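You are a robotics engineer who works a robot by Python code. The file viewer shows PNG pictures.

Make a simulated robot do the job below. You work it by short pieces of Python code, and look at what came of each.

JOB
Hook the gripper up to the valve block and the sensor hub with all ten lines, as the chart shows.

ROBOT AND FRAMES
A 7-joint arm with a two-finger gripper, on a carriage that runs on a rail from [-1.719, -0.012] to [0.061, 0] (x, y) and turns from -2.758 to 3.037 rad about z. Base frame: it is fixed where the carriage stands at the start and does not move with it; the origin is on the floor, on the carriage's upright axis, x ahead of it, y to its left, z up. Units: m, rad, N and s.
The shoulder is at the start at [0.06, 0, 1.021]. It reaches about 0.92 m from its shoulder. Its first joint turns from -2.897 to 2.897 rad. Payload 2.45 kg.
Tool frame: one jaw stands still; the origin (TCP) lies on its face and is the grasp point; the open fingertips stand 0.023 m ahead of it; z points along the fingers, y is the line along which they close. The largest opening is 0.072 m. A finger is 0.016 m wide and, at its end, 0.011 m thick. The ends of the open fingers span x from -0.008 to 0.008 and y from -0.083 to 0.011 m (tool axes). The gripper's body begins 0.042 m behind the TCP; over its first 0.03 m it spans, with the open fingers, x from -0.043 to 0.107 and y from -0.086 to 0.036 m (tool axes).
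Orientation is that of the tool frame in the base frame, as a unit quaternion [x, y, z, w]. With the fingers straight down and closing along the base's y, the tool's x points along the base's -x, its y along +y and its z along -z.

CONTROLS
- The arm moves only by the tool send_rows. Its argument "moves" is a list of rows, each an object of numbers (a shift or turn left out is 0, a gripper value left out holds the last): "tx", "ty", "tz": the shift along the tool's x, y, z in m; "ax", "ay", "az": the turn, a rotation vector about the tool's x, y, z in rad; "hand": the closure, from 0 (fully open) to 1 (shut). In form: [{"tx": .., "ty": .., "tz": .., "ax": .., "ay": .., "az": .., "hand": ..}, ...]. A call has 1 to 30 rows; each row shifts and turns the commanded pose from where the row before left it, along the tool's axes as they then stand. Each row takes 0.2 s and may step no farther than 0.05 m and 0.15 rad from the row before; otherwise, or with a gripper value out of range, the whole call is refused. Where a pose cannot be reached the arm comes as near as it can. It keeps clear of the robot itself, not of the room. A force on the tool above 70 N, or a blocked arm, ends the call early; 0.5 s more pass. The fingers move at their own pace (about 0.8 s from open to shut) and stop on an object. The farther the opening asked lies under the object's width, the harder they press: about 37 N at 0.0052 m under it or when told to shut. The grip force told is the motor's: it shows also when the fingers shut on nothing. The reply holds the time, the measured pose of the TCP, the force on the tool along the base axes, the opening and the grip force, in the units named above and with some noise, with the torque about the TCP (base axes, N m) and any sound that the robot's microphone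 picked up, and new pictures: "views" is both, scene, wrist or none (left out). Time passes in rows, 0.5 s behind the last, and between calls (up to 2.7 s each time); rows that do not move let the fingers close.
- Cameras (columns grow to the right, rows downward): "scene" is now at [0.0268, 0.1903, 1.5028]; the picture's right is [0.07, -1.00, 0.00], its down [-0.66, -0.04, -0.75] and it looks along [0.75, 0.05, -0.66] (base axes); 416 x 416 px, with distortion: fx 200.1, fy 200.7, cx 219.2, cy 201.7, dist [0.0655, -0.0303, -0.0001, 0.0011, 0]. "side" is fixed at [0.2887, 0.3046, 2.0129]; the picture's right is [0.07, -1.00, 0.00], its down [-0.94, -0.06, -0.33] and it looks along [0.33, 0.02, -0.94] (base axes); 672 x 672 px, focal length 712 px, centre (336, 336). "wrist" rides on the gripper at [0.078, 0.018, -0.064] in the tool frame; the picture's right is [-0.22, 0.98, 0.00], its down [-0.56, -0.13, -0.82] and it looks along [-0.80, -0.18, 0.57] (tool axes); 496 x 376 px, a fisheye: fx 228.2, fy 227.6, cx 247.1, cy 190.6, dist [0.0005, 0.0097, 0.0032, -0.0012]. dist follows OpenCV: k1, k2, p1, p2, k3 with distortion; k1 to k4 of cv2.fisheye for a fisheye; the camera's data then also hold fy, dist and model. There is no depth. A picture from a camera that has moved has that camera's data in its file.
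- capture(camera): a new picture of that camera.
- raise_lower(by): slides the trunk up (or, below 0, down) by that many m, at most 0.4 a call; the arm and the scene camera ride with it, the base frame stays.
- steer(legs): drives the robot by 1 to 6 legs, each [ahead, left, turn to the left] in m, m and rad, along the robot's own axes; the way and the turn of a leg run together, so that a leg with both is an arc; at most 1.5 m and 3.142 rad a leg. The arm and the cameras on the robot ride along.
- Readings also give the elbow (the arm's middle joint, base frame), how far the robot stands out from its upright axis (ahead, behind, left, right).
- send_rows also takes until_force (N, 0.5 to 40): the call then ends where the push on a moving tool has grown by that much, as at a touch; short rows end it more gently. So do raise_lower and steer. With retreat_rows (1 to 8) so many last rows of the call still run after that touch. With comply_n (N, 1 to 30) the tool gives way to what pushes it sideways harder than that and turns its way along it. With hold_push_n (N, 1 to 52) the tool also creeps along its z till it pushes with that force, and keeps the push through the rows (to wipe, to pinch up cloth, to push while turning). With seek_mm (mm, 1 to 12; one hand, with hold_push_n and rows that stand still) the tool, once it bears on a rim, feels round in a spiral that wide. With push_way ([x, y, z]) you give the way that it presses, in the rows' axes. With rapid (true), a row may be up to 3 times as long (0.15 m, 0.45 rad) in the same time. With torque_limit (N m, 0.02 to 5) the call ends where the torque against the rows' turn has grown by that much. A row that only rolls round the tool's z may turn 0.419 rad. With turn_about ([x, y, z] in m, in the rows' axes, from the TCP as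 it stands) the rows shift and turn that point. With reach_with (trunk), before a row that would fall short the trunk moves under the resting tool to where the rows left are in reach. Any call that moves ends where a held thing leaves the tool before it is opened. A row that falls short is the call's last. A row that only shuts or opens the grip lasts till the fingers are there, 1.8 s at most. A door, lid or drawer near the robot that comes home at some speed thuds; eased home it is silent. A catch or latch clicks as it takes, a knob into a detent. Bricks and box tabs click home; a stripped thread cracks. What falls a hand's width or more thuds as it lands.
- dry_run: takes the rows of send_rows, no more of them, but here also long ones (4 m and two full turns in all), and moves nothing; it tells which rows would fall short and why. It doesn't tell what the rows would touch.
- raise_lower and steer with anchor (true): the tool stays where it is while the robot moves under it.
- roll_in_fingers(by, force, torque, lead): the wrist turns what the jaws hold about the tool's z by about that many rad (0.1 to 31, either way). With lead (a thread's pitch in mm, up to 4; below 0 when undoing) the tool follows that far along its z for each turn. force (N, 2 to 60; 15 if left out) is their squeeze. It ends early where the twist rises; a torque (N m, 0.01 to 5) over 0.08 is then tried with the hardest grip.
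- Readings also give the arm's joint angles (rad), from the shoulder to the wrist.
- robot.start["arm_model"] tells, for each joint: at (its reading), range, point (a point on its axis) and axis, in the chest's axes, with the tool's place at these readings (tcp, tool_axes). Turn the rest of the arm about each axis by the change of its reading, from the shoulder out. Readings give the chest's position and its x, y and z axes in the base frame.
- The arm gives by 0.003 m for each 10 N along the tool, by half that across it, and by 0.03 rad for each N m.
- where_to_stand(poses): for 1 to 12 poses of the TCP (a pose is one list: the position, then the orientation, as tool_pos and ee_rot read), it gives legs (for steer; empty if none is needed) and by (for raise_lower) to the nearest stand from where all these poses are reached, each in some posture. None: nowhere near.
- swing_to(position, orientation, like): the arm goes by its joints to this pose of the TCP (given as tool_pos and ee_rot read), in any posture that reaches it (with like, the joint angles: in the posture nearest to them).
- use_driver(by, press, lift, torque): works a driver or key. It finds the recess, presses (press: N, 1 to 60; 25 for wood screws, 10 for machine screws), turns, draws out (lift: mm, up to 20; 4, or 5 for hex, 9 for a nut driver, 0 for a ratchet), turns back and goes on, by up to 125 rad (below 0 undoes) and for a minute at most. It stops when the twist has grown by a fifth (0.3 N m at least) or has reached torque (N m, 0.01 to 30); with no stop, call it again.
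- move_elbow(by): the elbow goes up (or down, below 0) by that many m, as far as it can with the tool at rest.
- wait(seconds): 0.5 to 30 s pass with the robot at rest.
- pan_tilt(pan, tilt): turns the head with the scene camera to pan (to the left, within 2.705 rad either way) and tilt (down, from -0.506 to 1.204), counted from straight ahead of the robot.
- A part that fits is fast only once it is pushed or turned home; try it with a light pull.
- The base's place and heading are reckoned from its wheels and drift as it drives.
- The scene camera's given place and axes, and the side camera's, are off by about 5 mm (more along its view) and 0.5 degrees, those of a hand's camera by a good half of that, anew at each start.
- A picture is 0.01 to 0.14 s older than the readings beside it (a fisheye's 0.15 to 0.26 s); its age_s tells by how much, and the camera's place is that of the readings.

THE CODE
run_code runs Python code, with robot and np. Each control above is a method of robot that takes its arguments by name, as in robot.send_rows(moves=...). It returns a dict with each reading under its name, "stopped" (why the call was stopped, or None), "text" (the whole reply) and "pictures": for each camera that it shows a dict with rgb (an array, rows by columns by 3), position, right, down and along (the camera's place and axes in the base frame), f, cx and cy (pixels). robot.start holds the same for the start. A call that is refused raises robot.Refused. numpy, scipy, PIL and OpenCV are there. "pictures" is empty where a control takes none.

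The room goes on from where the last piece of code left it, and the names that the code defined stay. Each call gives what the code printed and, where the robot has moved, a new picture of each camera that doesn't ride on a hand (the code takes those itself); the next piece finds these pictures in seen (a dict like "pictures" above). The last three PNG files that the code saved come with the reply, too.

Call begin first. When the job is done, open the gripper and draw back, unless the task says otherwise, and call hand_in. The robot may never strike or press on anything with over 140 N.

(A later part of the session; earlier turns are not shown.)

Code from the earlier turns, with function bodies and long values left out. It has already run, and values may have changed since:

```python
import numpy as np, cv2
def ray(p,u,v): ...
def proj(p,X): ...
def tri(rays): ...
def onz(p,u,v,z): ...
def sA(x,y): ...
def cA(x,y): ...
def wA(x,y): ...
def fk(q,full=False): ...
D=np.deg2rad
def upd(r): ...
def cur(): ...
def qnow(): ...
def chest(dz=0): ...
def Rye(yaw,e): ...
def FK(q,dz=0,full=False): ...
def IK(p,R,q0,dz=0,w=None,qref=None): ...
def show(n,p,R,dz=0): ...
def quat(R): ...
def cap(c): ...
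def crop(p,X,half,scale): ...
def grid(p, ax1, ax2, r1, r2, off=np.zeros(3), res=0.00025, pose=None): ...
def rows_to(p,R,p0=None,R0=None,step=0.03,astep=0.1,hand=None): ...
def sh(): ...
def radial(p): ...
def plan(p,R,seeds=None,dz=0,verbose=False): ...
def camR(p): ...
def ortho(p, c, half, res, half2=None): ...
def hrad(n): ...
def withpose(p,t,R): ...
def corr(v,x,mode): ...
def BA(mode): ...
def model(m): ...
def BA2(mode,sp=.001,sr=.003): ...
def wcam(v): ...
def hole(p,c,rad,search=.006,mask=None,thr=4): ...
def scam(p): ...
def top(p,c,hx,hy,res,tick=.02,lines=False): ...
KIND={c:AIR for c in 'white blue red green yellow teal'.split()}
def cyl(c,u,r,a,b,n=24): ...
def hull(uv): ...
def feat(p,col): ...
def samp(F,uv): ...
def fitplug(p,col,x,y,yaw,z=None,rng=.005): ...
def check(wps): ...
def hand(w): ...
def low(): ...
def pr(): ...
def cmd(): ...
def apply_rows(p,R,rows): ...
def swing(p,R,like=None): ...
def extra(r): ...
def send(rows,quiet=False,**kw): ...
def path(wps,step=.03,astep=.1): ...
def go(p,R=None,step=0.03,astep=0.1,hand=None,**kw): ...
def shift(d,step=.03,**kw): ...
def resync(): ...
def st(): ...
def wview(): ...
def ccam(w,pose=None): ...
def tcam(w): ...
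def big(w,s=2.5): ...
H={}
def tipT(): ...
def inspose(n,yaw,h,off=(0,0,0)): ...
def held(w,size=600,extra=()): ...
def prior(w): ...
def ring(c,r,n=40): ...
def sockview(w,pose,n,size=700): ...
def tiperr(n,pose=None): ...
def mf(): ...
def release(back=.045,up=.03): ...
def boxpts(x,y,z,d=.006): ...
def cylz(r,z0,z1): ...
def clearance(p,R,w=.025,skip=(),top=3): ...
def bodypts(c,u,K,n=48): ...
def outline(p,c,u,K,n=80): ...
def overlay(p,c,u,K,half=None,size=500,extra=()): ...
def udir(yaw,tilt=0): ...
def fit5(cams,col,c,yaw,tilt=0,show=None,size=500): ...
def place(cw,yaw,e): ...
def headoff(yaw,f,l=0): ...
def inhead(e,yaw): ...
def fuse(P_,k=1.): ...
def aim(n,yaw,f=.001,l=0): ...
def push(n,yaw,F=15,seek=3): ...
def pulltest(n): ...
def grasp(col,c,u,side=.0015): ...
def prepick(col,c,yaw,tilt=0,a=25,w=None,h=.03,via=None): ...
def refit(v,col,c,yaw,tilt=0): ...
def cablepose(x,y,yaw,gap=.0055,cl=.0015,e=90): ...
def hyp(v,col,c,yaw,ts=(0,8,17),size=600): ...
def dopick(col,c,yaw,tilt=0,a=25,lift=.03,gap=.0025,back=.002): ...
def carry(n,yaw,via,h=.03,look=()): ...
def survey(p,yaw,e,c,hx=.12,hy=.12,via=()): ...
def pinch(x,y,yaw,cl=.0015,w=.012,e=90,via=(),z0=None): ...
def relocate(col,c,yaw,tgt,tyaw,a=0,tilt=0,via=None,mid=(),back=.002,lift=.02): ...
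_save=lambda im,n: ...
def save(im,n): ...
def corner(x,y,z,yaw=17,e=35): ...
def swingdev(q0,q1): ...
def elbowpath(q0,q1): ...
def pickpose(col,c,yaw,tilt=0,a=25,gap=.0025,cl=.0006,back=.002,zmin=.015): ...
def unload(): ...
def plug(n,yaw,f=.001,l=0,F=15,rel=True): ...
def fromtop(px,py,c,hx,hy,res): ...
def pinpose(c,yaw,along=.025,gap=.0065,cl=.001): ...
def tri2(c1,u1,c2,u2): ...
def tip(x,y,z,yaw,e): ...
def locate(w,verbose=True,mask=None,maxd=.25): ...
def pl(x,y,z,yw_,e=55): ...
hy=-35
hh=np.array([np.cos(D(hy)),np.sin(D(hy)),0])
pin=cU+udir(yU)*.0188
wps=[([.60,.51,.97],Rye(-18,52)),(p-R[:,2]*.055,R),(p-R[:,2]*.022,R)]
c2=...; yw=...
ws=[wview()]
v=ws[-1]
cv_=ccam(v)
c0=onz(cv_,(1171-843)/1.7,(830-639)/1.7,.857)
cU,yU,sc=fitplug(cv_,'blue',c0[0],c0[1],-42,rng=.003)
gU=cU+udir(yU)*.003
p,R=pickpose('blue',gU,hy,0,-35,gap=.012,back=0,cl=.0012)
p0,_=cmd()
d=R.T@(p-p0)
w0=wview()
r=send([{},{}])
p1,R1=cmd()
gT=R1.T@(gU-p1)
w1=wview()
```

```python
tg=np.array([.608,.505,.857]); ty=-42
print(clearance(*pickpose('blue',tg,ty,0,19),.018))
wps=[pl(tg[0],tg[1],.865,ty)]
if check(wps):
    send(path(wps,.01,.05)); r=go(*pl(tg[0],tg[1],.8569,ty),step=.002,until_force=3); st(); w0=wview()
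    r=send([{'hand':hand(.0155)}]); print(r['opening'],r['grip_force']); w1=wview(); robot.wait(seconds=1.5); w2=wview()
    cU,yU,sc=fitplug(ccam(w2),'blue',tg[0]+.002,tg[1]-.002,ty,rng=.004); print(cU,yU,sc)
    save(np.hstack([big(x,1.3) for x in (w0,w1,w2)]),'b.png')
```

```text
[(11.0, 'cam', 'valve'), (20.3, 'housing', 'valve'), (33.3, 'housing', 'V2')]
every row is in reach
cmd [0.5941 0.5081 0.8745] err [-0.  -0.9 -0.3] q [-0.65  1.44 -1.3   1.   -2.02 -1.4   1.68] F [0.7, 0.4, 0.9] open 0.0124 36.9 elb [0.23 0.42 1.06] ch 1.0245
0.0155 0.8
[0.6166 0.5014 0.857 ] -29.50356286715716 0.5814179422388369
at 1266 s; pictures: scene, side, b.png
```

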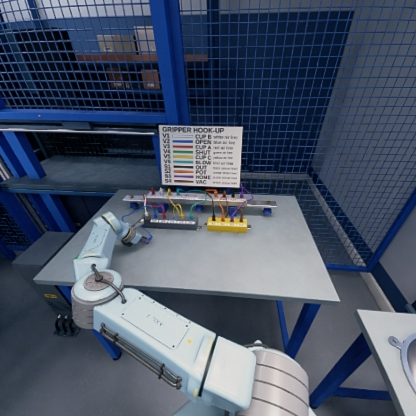

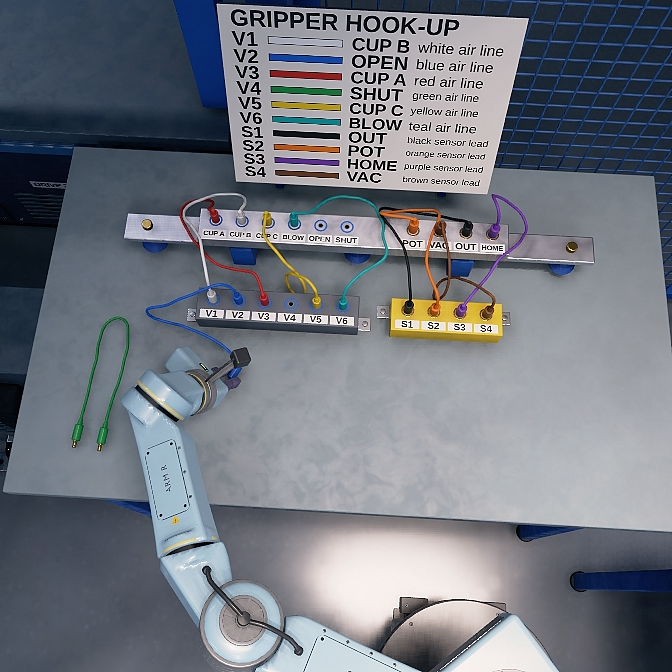

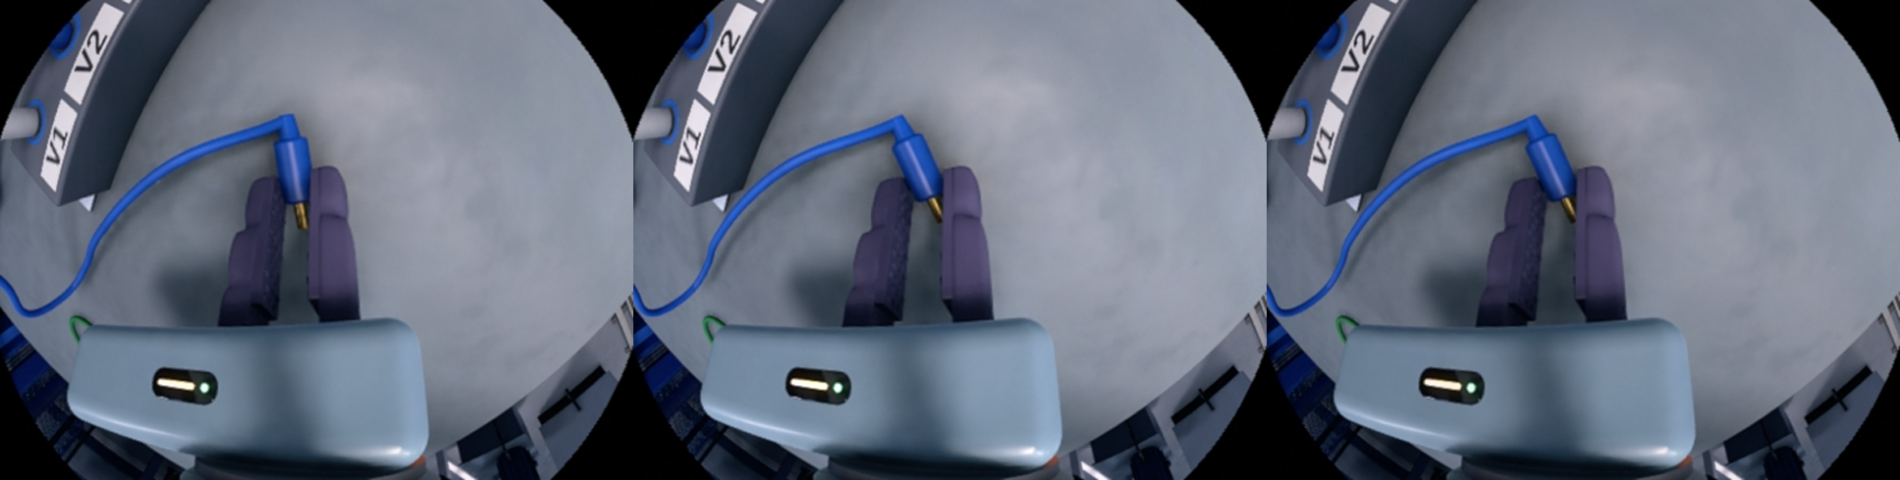

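```python
send([{'hand':1.}]); r=send([{},{}]); print(r['opening'],r['grip_force'])
v=wview(); cU,yU,sc=fitplug(ccam(v),'blue',cU[0],cU[1]-.001,ty,rng=.002); print(cU,yU,sc)
p1,R1=cmd(); gT=R1.T@(cU-p1); gT[1]=-.007; print(gT)
rest=np.array([.657,.520,.857])
send(path([pl(cU[0],cU[1],.861,ty),pl(rest[0],rest[1],.861,-36)],.008,.05)); go(*pl(rest[0],rest[1],.857,-36),step=.002,until_force=3)
send([{'hand':hand(.022)}]); p,R=cmd(); go(p+R@[0,.003,0]); v=wview()
cU,yU,sc=fitplug(ccam(v),'blue',rest[0],rest[1],-36,rng=.004); print(cU,yU,sc)
save(np.hstack([big(v,2),overlay(ccam(v),cU,udir(yU),KIND['blue'],size=752)]),'b.png')
print(clearance(*pickpose('blue',cU,yU,0,-35,gap=.003,back=.005,cl=.001),.022))
```

```text
0.0124 33.7
[0.6159 0.4986 0.857 ] -39.201518505712244 0.5519533879568778
[ 0.0083 -0.007   0.0272]
[0.6572 0.5204 0.857 ] -33.83733833789706 0.607006308733031
[(15.0, 'mov', 'valve'), (34.0, 'fix', 'valve'), (37.2, 'housing', 'valve')]
at 1272 s; pictures: scene, side, b.png
```

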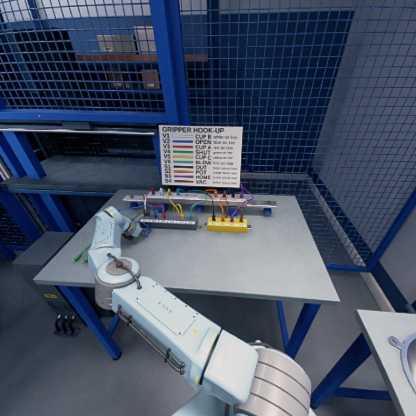

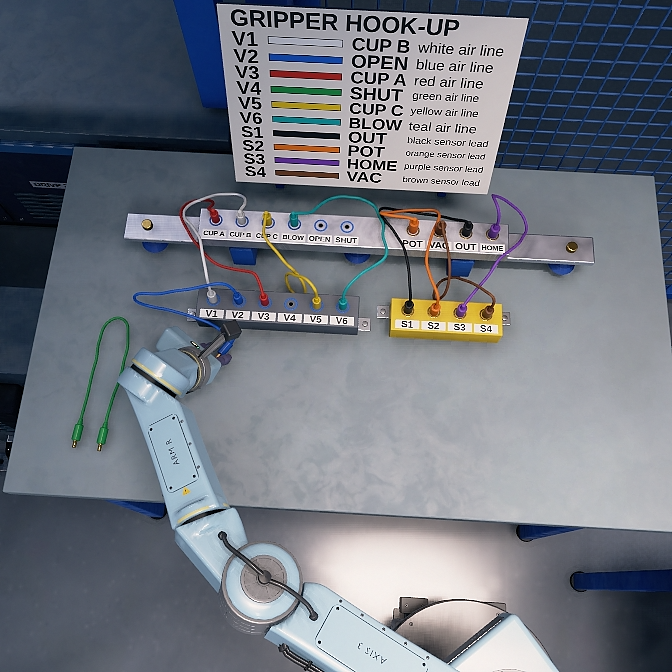

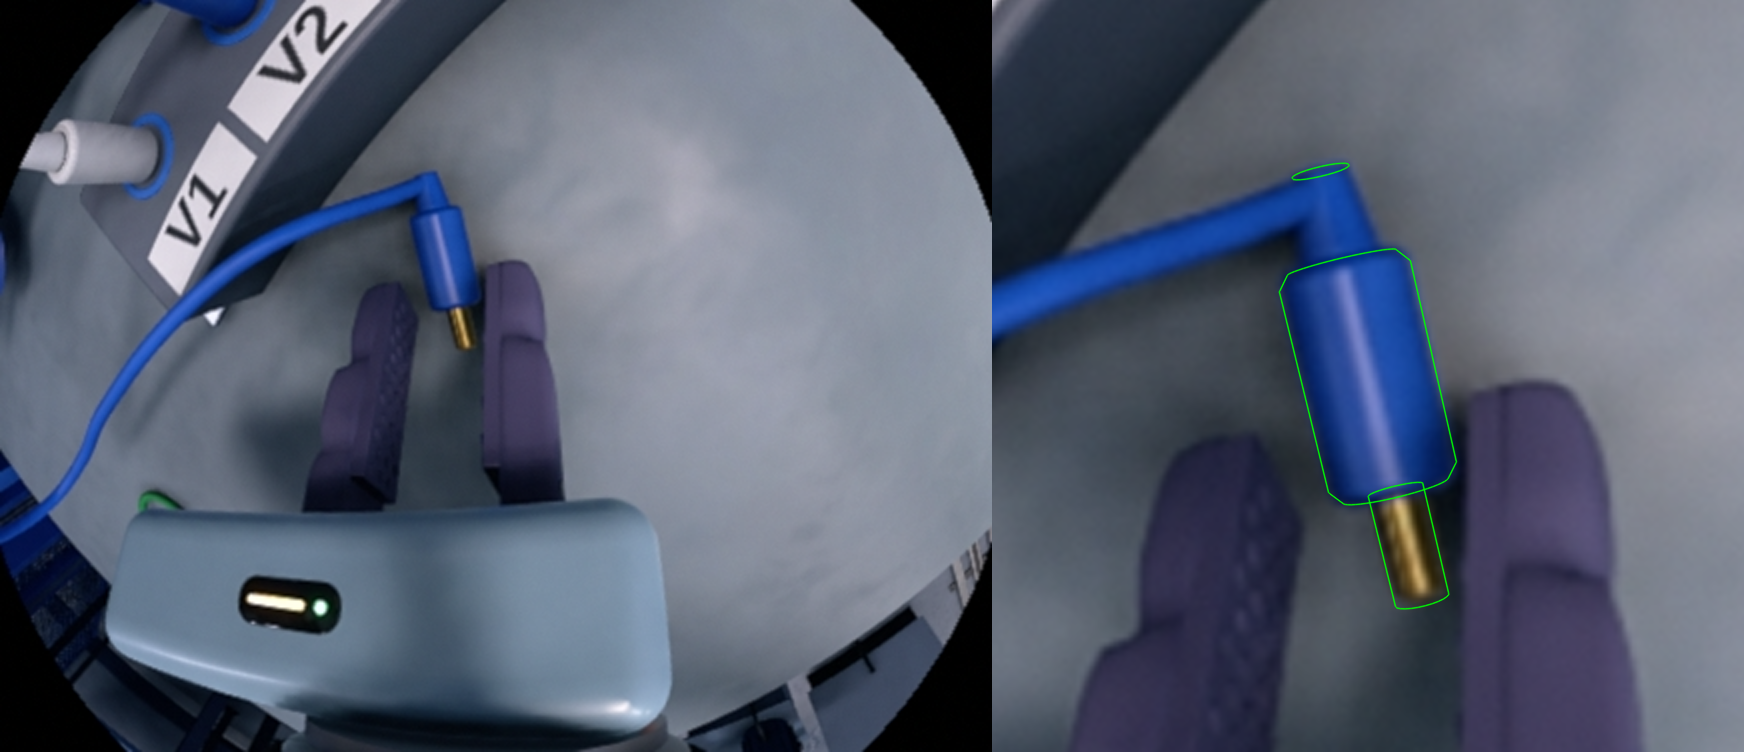

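```python
p,R=pickpose('blue',cU,yU,0,-35,gap=.0035,back=.004,cl=.001)
r=go(p,R,step=.002,until_force=4); go(p+R@[0,-.0025,0]); send([{'hand':1.}]); r=send([{},{}]); print(r['opening'],r['grip_force'],r['wrist_force'])
p1,R1=cmd(); gT=R1.T@(cU-p1); gT[1]=-.007; print(gT); w0=wview()
send(path([pl(cU[0],cU[1],.862,yU),pl(tg[0],tg[1],.862,ty)],.008,.05)); go(*pl(tg[0],tg[1],.8568,ty),step=.002,until_force=3); w1=wview()
r=send([{'hand':hand(.0157)}]); w2=wview(); st()
cU,yU,sc=fitplug(ccam(w2),'blue',tg[0],tg[1],ty+5,rng=.004); print(cU,yU,sc)
save(np.hstack([big(x,1.3) for x in (w0,w1,w2)]),'b.png')
```

```text
0.0122 36.8 [-0.5, 0.1, 0.1]
[-0.0033 -0.007   0.019 ]
cmd [0.5972 0.5053 0.8742] err [ 0.1 -0.4 -0.3] q [-0.65  1.44 -1.3   1.   -2.02 -1.4   1.67] F [-0.2, 0.6, 0.3] open 0.0156 0.0 elb [0.23 0.42 1.06] ch 1.0245
[0.6112 0.5041 0.857 ] -35.6237265567141 0.41433083393551834
at 1281 s; pictures: scene, side, b.png
```

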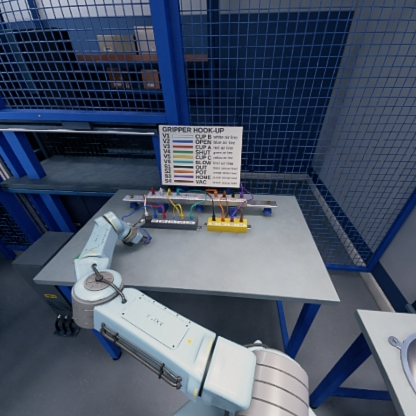

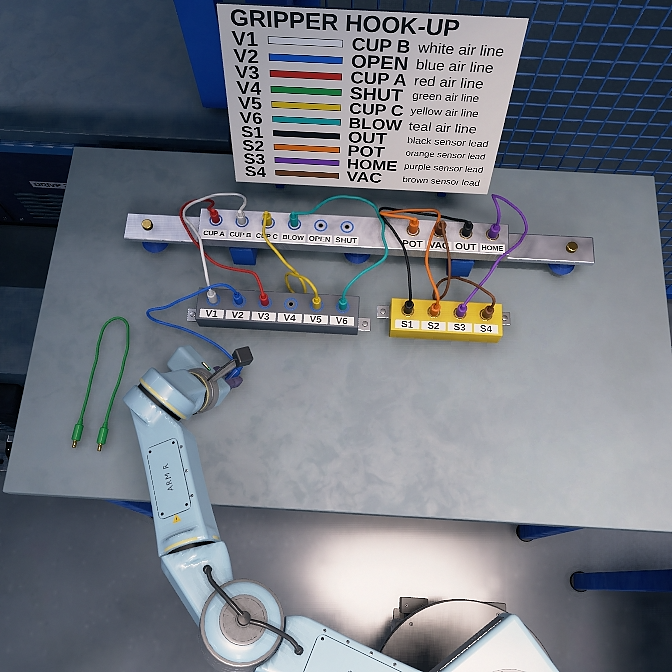

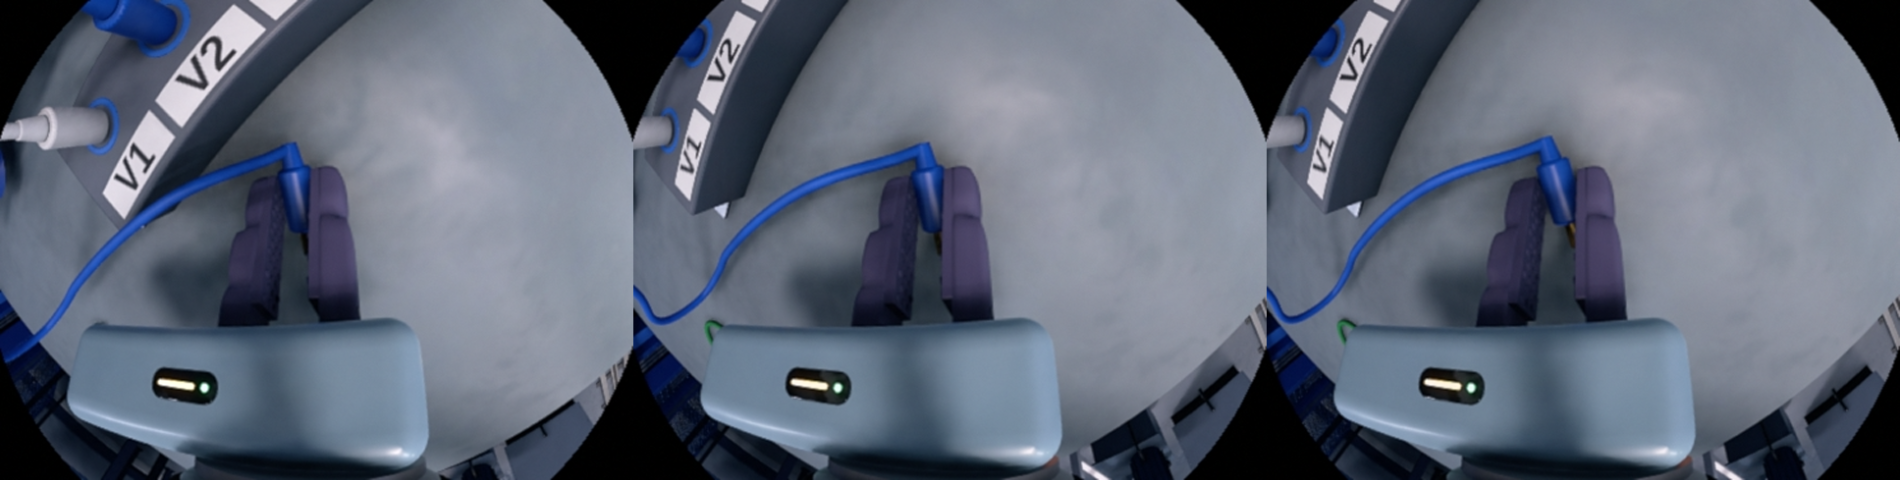

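```python
pp=lambda a: pickpose('blue',tg,ty,0,a,gap=0,back=.0045,cl=.0011)
print(clearance(*pp(18),.016))
seq=[[-30,-25,-20,-15],[-10,-5,0,5],[10,14,18]]
ws=[]
if check([pp(a) for s_ in seq for a in s_]):
    for s_ in seq:
        r=send(path([pp(a) for a in s_],.003,.03),until_force=5); v=wview(); ws.append(v); st()
        cU,yU,sc=fitplug(ccam(v),'blue',cU[0],cU[1],yU,rng=.002); print(cU,yU,sc)
        if r['stopped'] or np.linalg.norm(cU-tg)>.009: break
    save(np.hstack([overlay(ccam(x),cU,udir(yU),KIND['blue'],size=600) for x in ws]),'a.png'); save(big(ws[-1],2),'b.png')
```

```text
[(12.0, 'cam', 'valve'), (20.5, 'housing', 'valve'), (32.1, 'housing', 'V2')]
every row is in reach
cmd [0.603  0.5001 0.8754] err [-0.9 -0.4 -0.1] q [-0.53  1.32 -1.12  1.01 -1.86 -1.44  1.54] F [0.0, 0.2, -0.1] open 0.0156 0.0 elb [0.27 0.4  1.11] ch 1.0245
[0.6119 0.5033 0.857 ] -36.46216500098241 0.387035797729083
cmd [0.6078 0.4958 0.8747] err [0.6 0.  0.7] q [-0.36  1.25 -0.91  0.97 -1.7  -1.57  1.47] F [0.5, 1.1, 0.6] open 0.0156 0.5 elb [0.33 0.36 1.13] ch 1.0245
[0.6126 0.5023 0.857 ] -35.70646664691404 0.2857369421768453
cmd [0.6111 0.4928 0.8754] err [-0.9 -0.2 -0.4] q [-0.24  1.23 -0.76  0.92 -1.6  -1.67  1.47] F [1.1, -0.8, -0.4] open 0.0156 0.3 elb [0.36 0.34 1.13] ch 1.0245
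[0.6129 0.502  0.857 ] -37.819150061262135 0.2286215381878735
at 1291 s; pictures: scene, side, a.png, b.png
```

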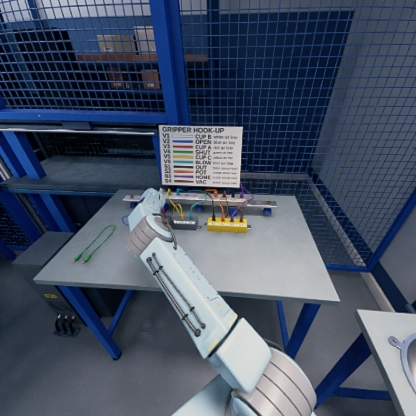

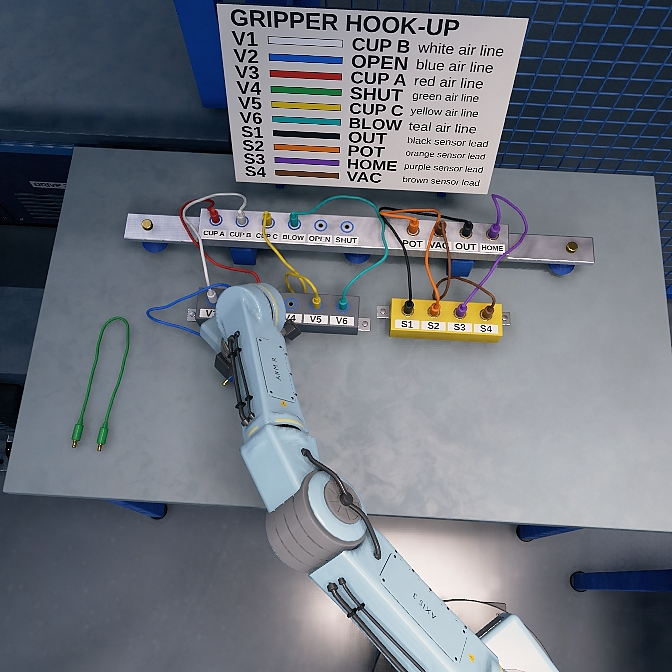

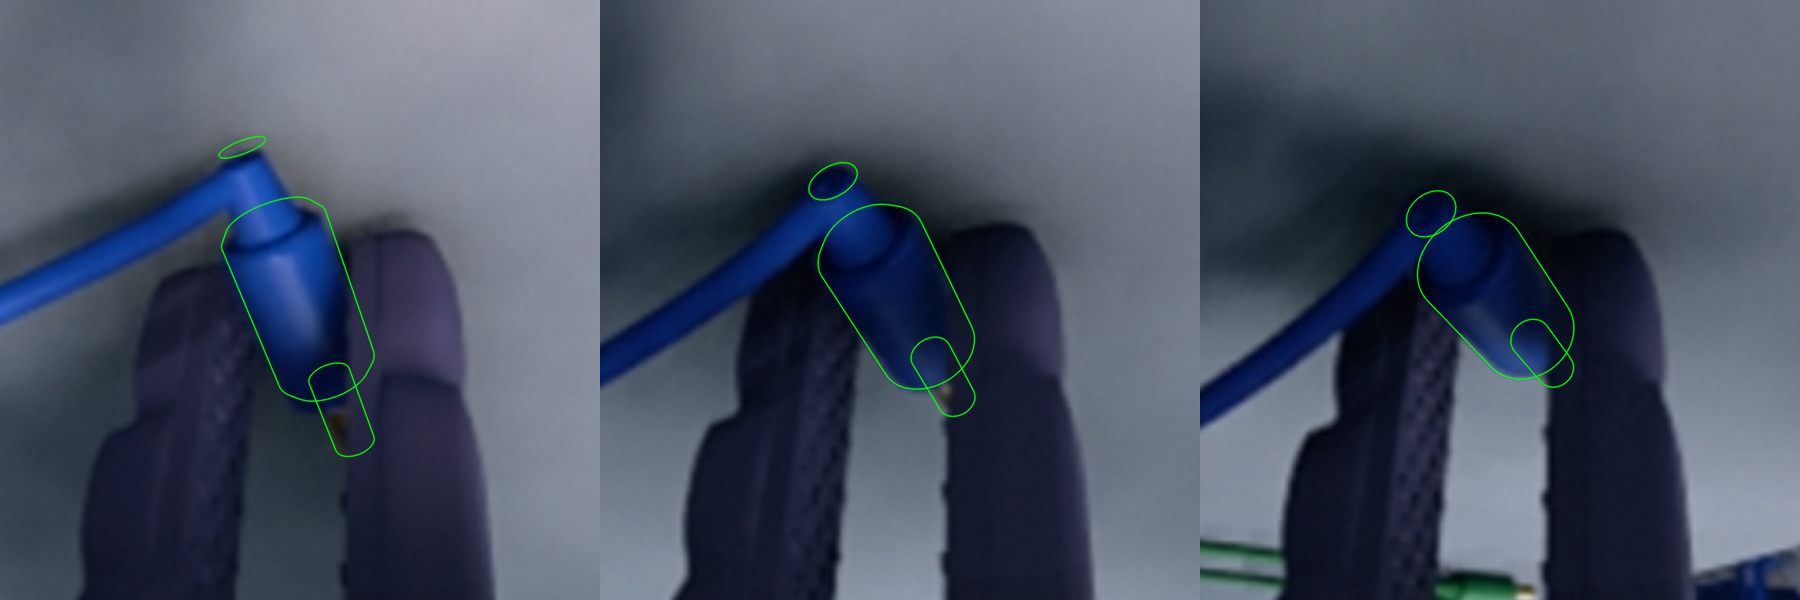

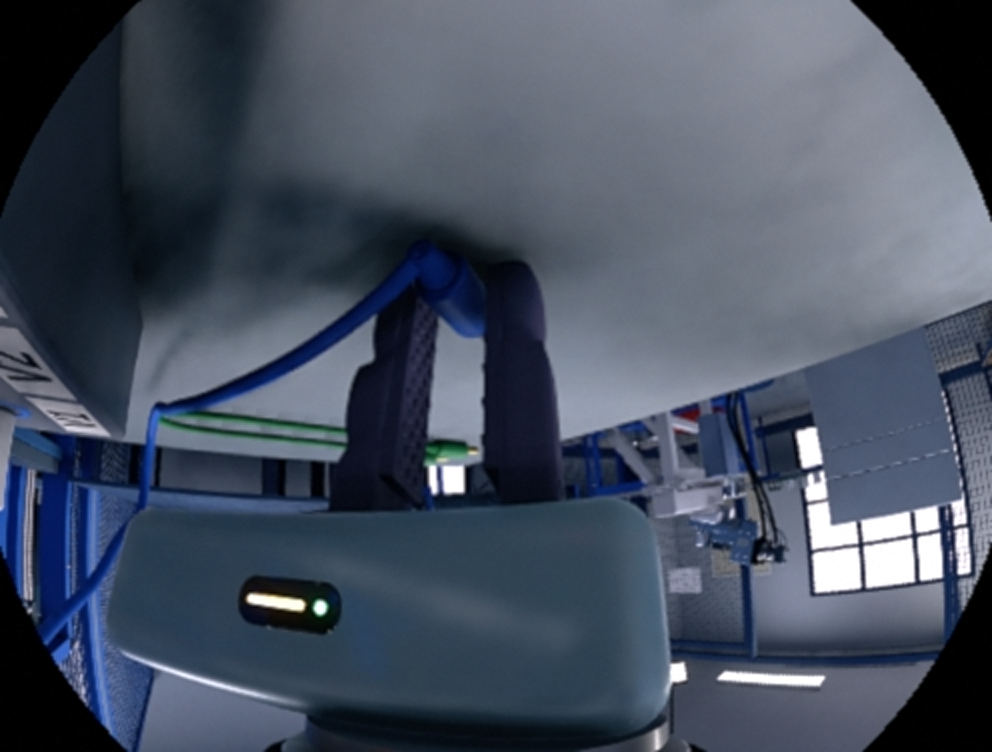

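```python
p,R=pickpose('blue',tg,ty,0,18,gap=0,back=.0075,cl=.0007); print(clearance(p,R,.016))
r=go(p,R,step=.001,until_force=4); v=wview()
cU2,yU2,sc=fitplug(ccam(v),'blue',cU[0],cU[1],yU,rng=.002); print(cU2,yU2,sc)
grasp('blue',cU2,udir(ty),side=0); shift([-.005,0,.03],step=.01); w1=wview()
save(np.hstack([overlay(ccam(v),cU2,udir(yU2),KIND['blue'],size=600),held(w1,600)]),'a.png')
```

```text
[(11.3, 'cam', 'valve'), (19.7, 'housing', 'valve'), (29.3, 'housing', 'V2')]
[0.6139 0.5006 0.857 ] -36.627970794825046 0.20640245060718537
open 0.0122 36.7 [0.2, -0.3, 0.0]
held [-0.0002 -0.007   0.019 ] 18.0
at 1296 s; pictures: scene, side, a.png
```

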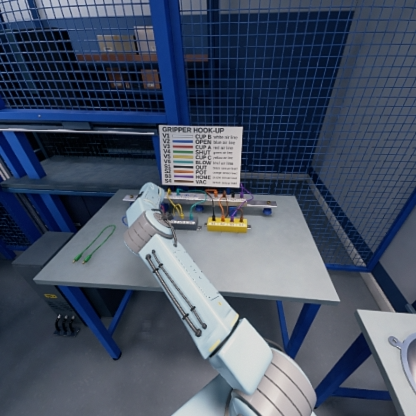

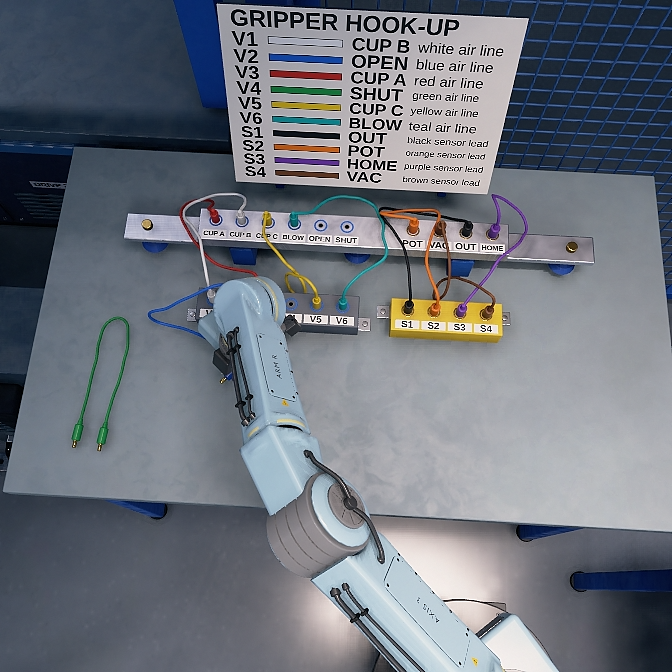

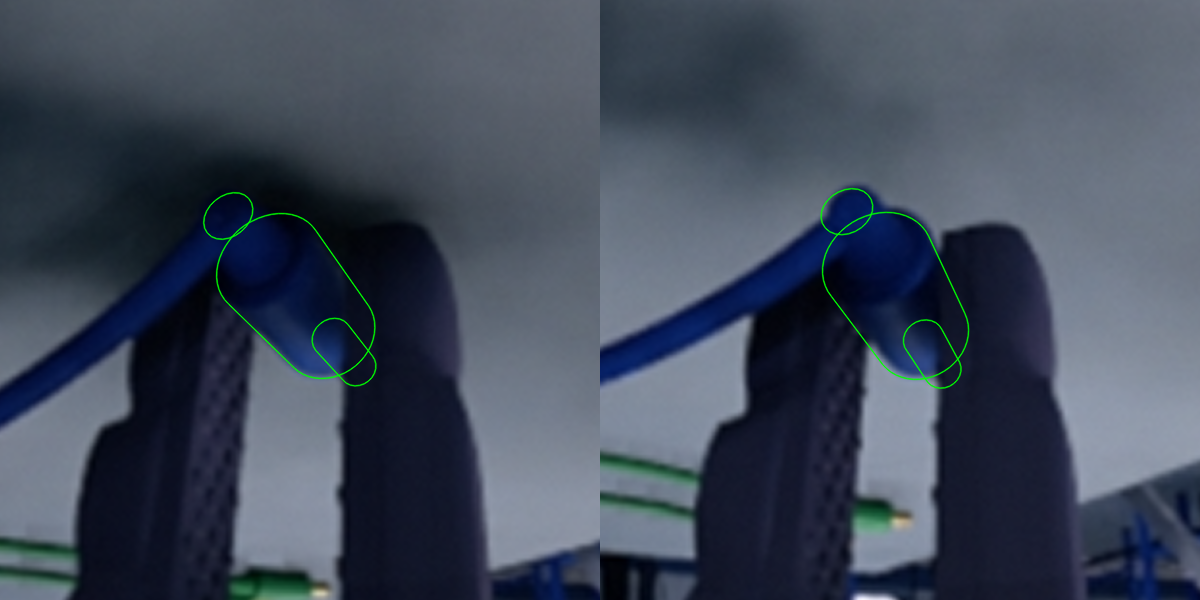

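```python
H['c'][2]+=.0004
wps=[([.58,.45,1.04],Rye(-15,90)),([.64,.42,1.12],Rye(5,52)),([.75,.40,1.14],Rye(12,24)),([.85,.37,1.12],Rye(14,18))]
ws=[]
if check(wps):
    for wp in wps:
        r=send(path([wp],.02,.08)); ws.append(wview()); st()
        if np.linalg.norm(r['wrist_force'])>3: print('F',r['wrist_force']); break
save(np.vstack([np.hstack([big(x,1.7) for x in ws[:2]]),np.hstack([big(x,1.7) for x in ws[2:]])]),'b.png'); save(held(ws[-1],700),'c.png')
```

```text
every row is in reach
cmd [0.58 0.45 1.04] err [ 3.   0.8 -1.1] q [-0.45  0.95 -0.98  1.12 -1.86 -1.7   1.06] F [1.0, 0.5, -0.4] open 0.0122 37.1 elb [0.28 0.33 1.24] ch 1.0245
cmd [0.64 0.42 1.12] err [-1.8 -1.4  0.7] q [-0.68  0.92 -1.34  1.39 -2.   -0.98  0.26] F [0.7, 0.0, 0.5] open 0.0122 37.7 elb [0.21 0.35 1.26] ch 1.0241
cmd [0.75 0.4  1.14] err [ 0.4  0.4 -0.1] q [-0.45  0.88 -1.05  1.38 -1.65 -0.25 -0.65] F [-0.1, 0.5, -0.2] open 0.0122 36.7 elb [0.27 0.32 1.27] ch 1.0241
cmd [0.85 0.37 1.12] err [0.8 0.8 0.6] q [-0.17  1.02 -0.93  1.09 -1.25 -0.26 -1.04] F [0.1, 0.0, 0.1] open 0.0122 37.2 elb [0.36 0.29 1.22] ch 1.0252
at 1306 s; pictures: scene, side, b.png, c.png
```

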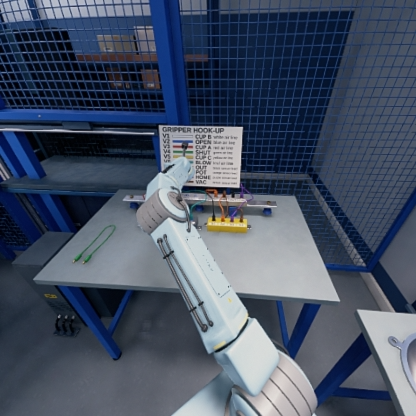

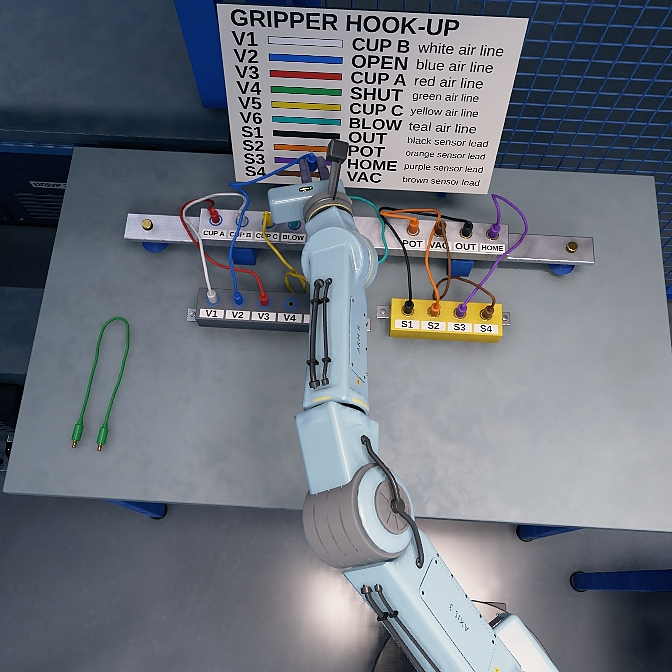

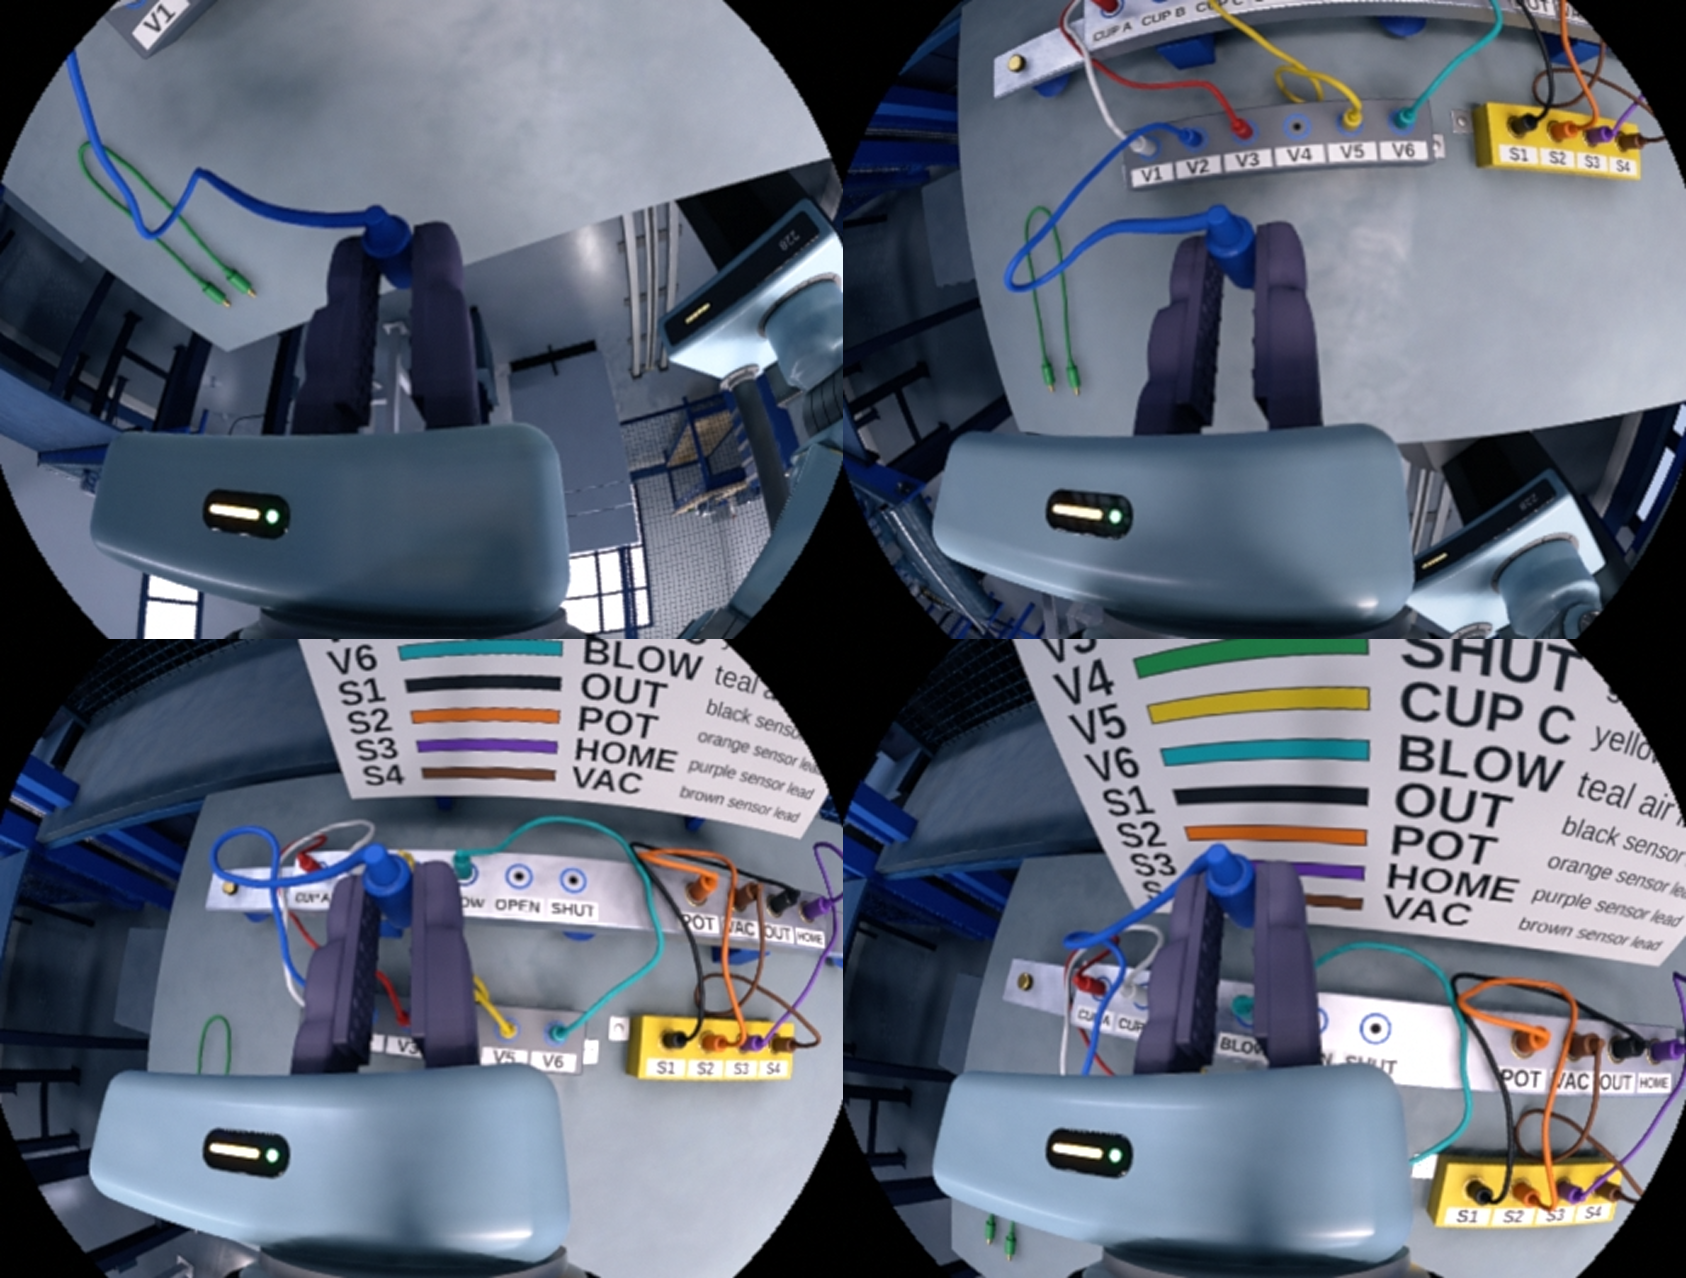

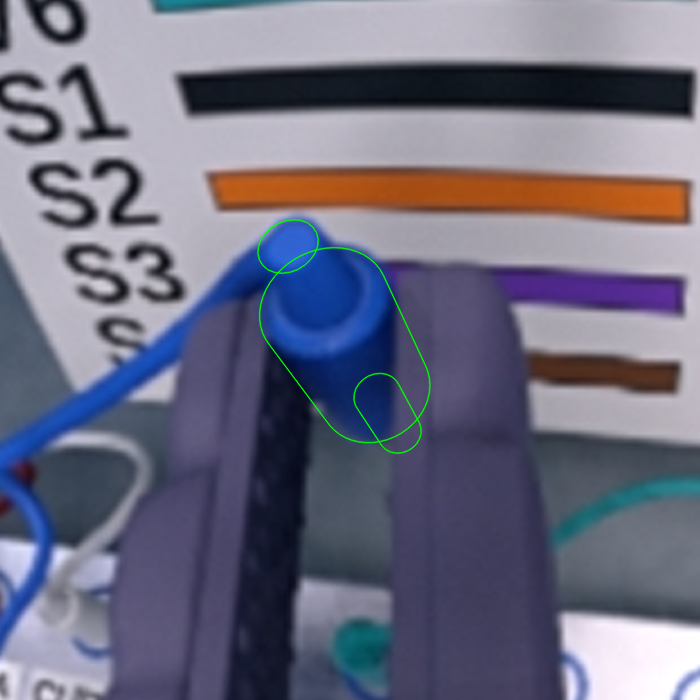

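```python
for yw_ in (10,14,18,22): print(yw_,clearance(*inspose('OPEN',yw_,-.012),w=.021,top=4))
w=carry('OPEN',15,[([.85,.36,1.06],Rye(15,18))],h=.022,look=(0,))
```

```text
10 [(4.5, 'fix', 'bar'), (4.5, 'mov', 'bar'), (9.4, 'mov', 'BLOW'), (22.7, 'motor', 'V5')]
14 [(4.5, 'fix', 'bar'), (4.5, 'mov', 'bar'), (9.3, 'mov', 'BLOW'), (22.4, 'housing', 'bar')]
18 [(4.5, 'fix', 'bar'), (4.5, 'mov', 'bar'), (9.6, 'mov', 'BLOW'), (19.1, 'housing', 'bar')]
22 [(4.5, 'fix', 'bar'), (4.5, 'mov', 'bar'), (10.1, 'mov', 'BLOW'), (15.8, 'housing', 'bar')]
clear [(4.5, 'fix', 'bar'), (4.5, 'mov', 'bar'), (16.1, 'mov', 'BLOW')]
every row is in reach
cmd [0.8367 0.359  1.0032] err [-2.1 -0.7 -2.9] q [-0.29  1.26 -1.17  1.3  -0.43 -0.52 -1.43] F [-1.2, 0.2, 0.3] open 0.0122 36.4 elb [0.35 0.34 1.13] ch 1.0252
locate ['SHUT'] [0.] true-cmd [-1.6 -0.8 -2.3] [ 0.3  2.4 -0.1]
[-1.8 -0.3 19.7]
at 1310 s; pictures: scene, side, b.png
```

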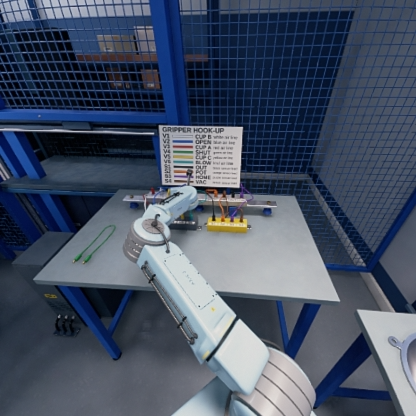

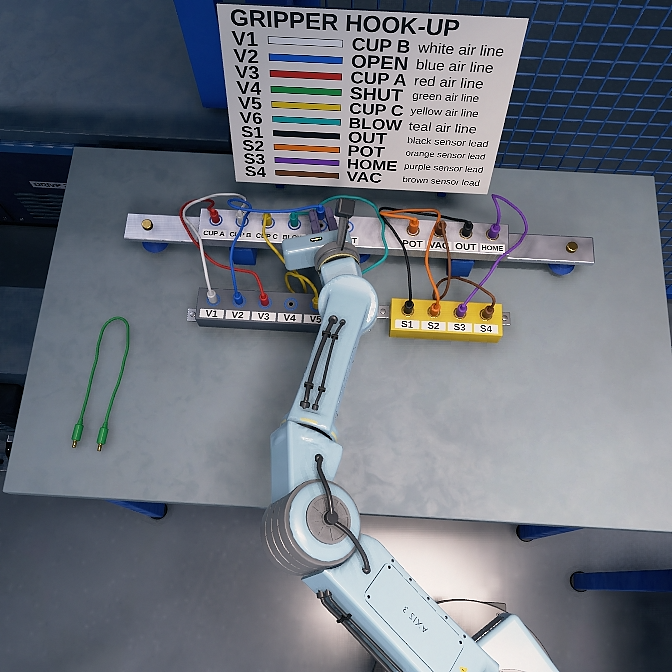

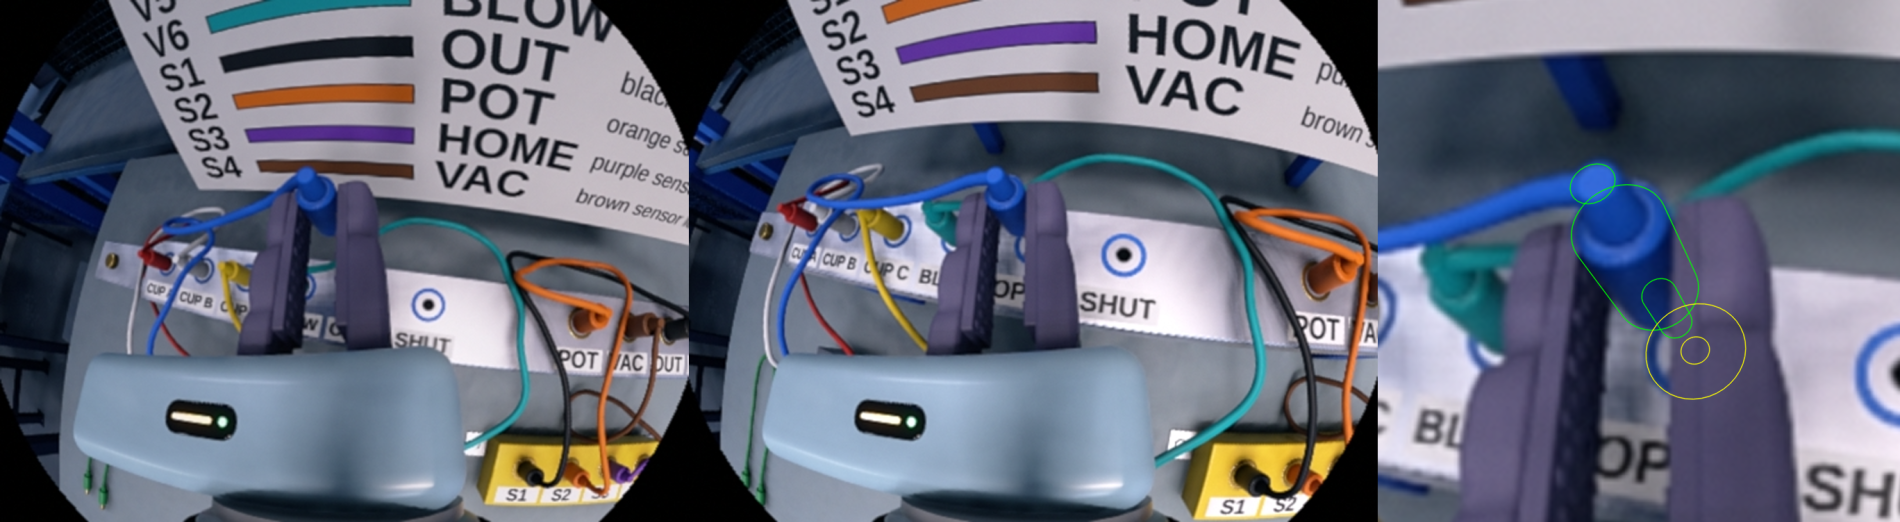

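```python
ok=plug('OPEN',15,f=.0007); print(ok)
w=wview(); save(big(w,2),'b.png')
```

```text
locate ['SHUT'] [0.] true-cmd [-0.2  0.5 -0.1] [ 0.1  2.4 -0.6]
locate ['SHUT'] [0.] true-cmd [0.  0.4 1. ] [ 0.   1.9 -0.4]
touch [-0.4  0.2 -2.5] [-2.9, -1.6, -0.6] stopped in row 10: the force on the tool
  > the tool went since the first touch: [-0.001, 0.0014, -0.0055]
seated [  0.5  -0.1 -10.9] [  0.6  -0.3 -10.1] snap False
cmd [0.8357 0.36   0.9707] err [ 0.   0.  -0.1] q [-0.32  1.36 -1.22  1.29 -0.32 -0.44 -1.46] F [-7.7, -0.4, 9.0] open 0.0122 37.2 elb [0.35 0.36 1.1 ] ch 1.0247
  > heard: snap
second push True [  0.5  -0.1 -12.4]
pull [-7.95 -0.01  2.11] -> [-8.13 -0.22 -4.45] after 4 mm; tip z -12.2 -12.1 HOLDS
  off by [ 2.2  -0.4  -8.08] 0.01892649087044666
  off by [ 4.2807 -0.9083 -4.4389] 0.009162202648604467
cmd [0.7939 0.3489 1.019 ] err [ 4.3 -0.9 -4.4] q [-0.41  1.24 -1.24  1.48 -0.35 -0.52 -1.47] F [0.7, 0.4, -1.3] open 0.0214 0.0 elb [0.31 0.37 1.14] ch 1.0251
True
at 1353 s; pictures: scene, side, a.png, b.png
```

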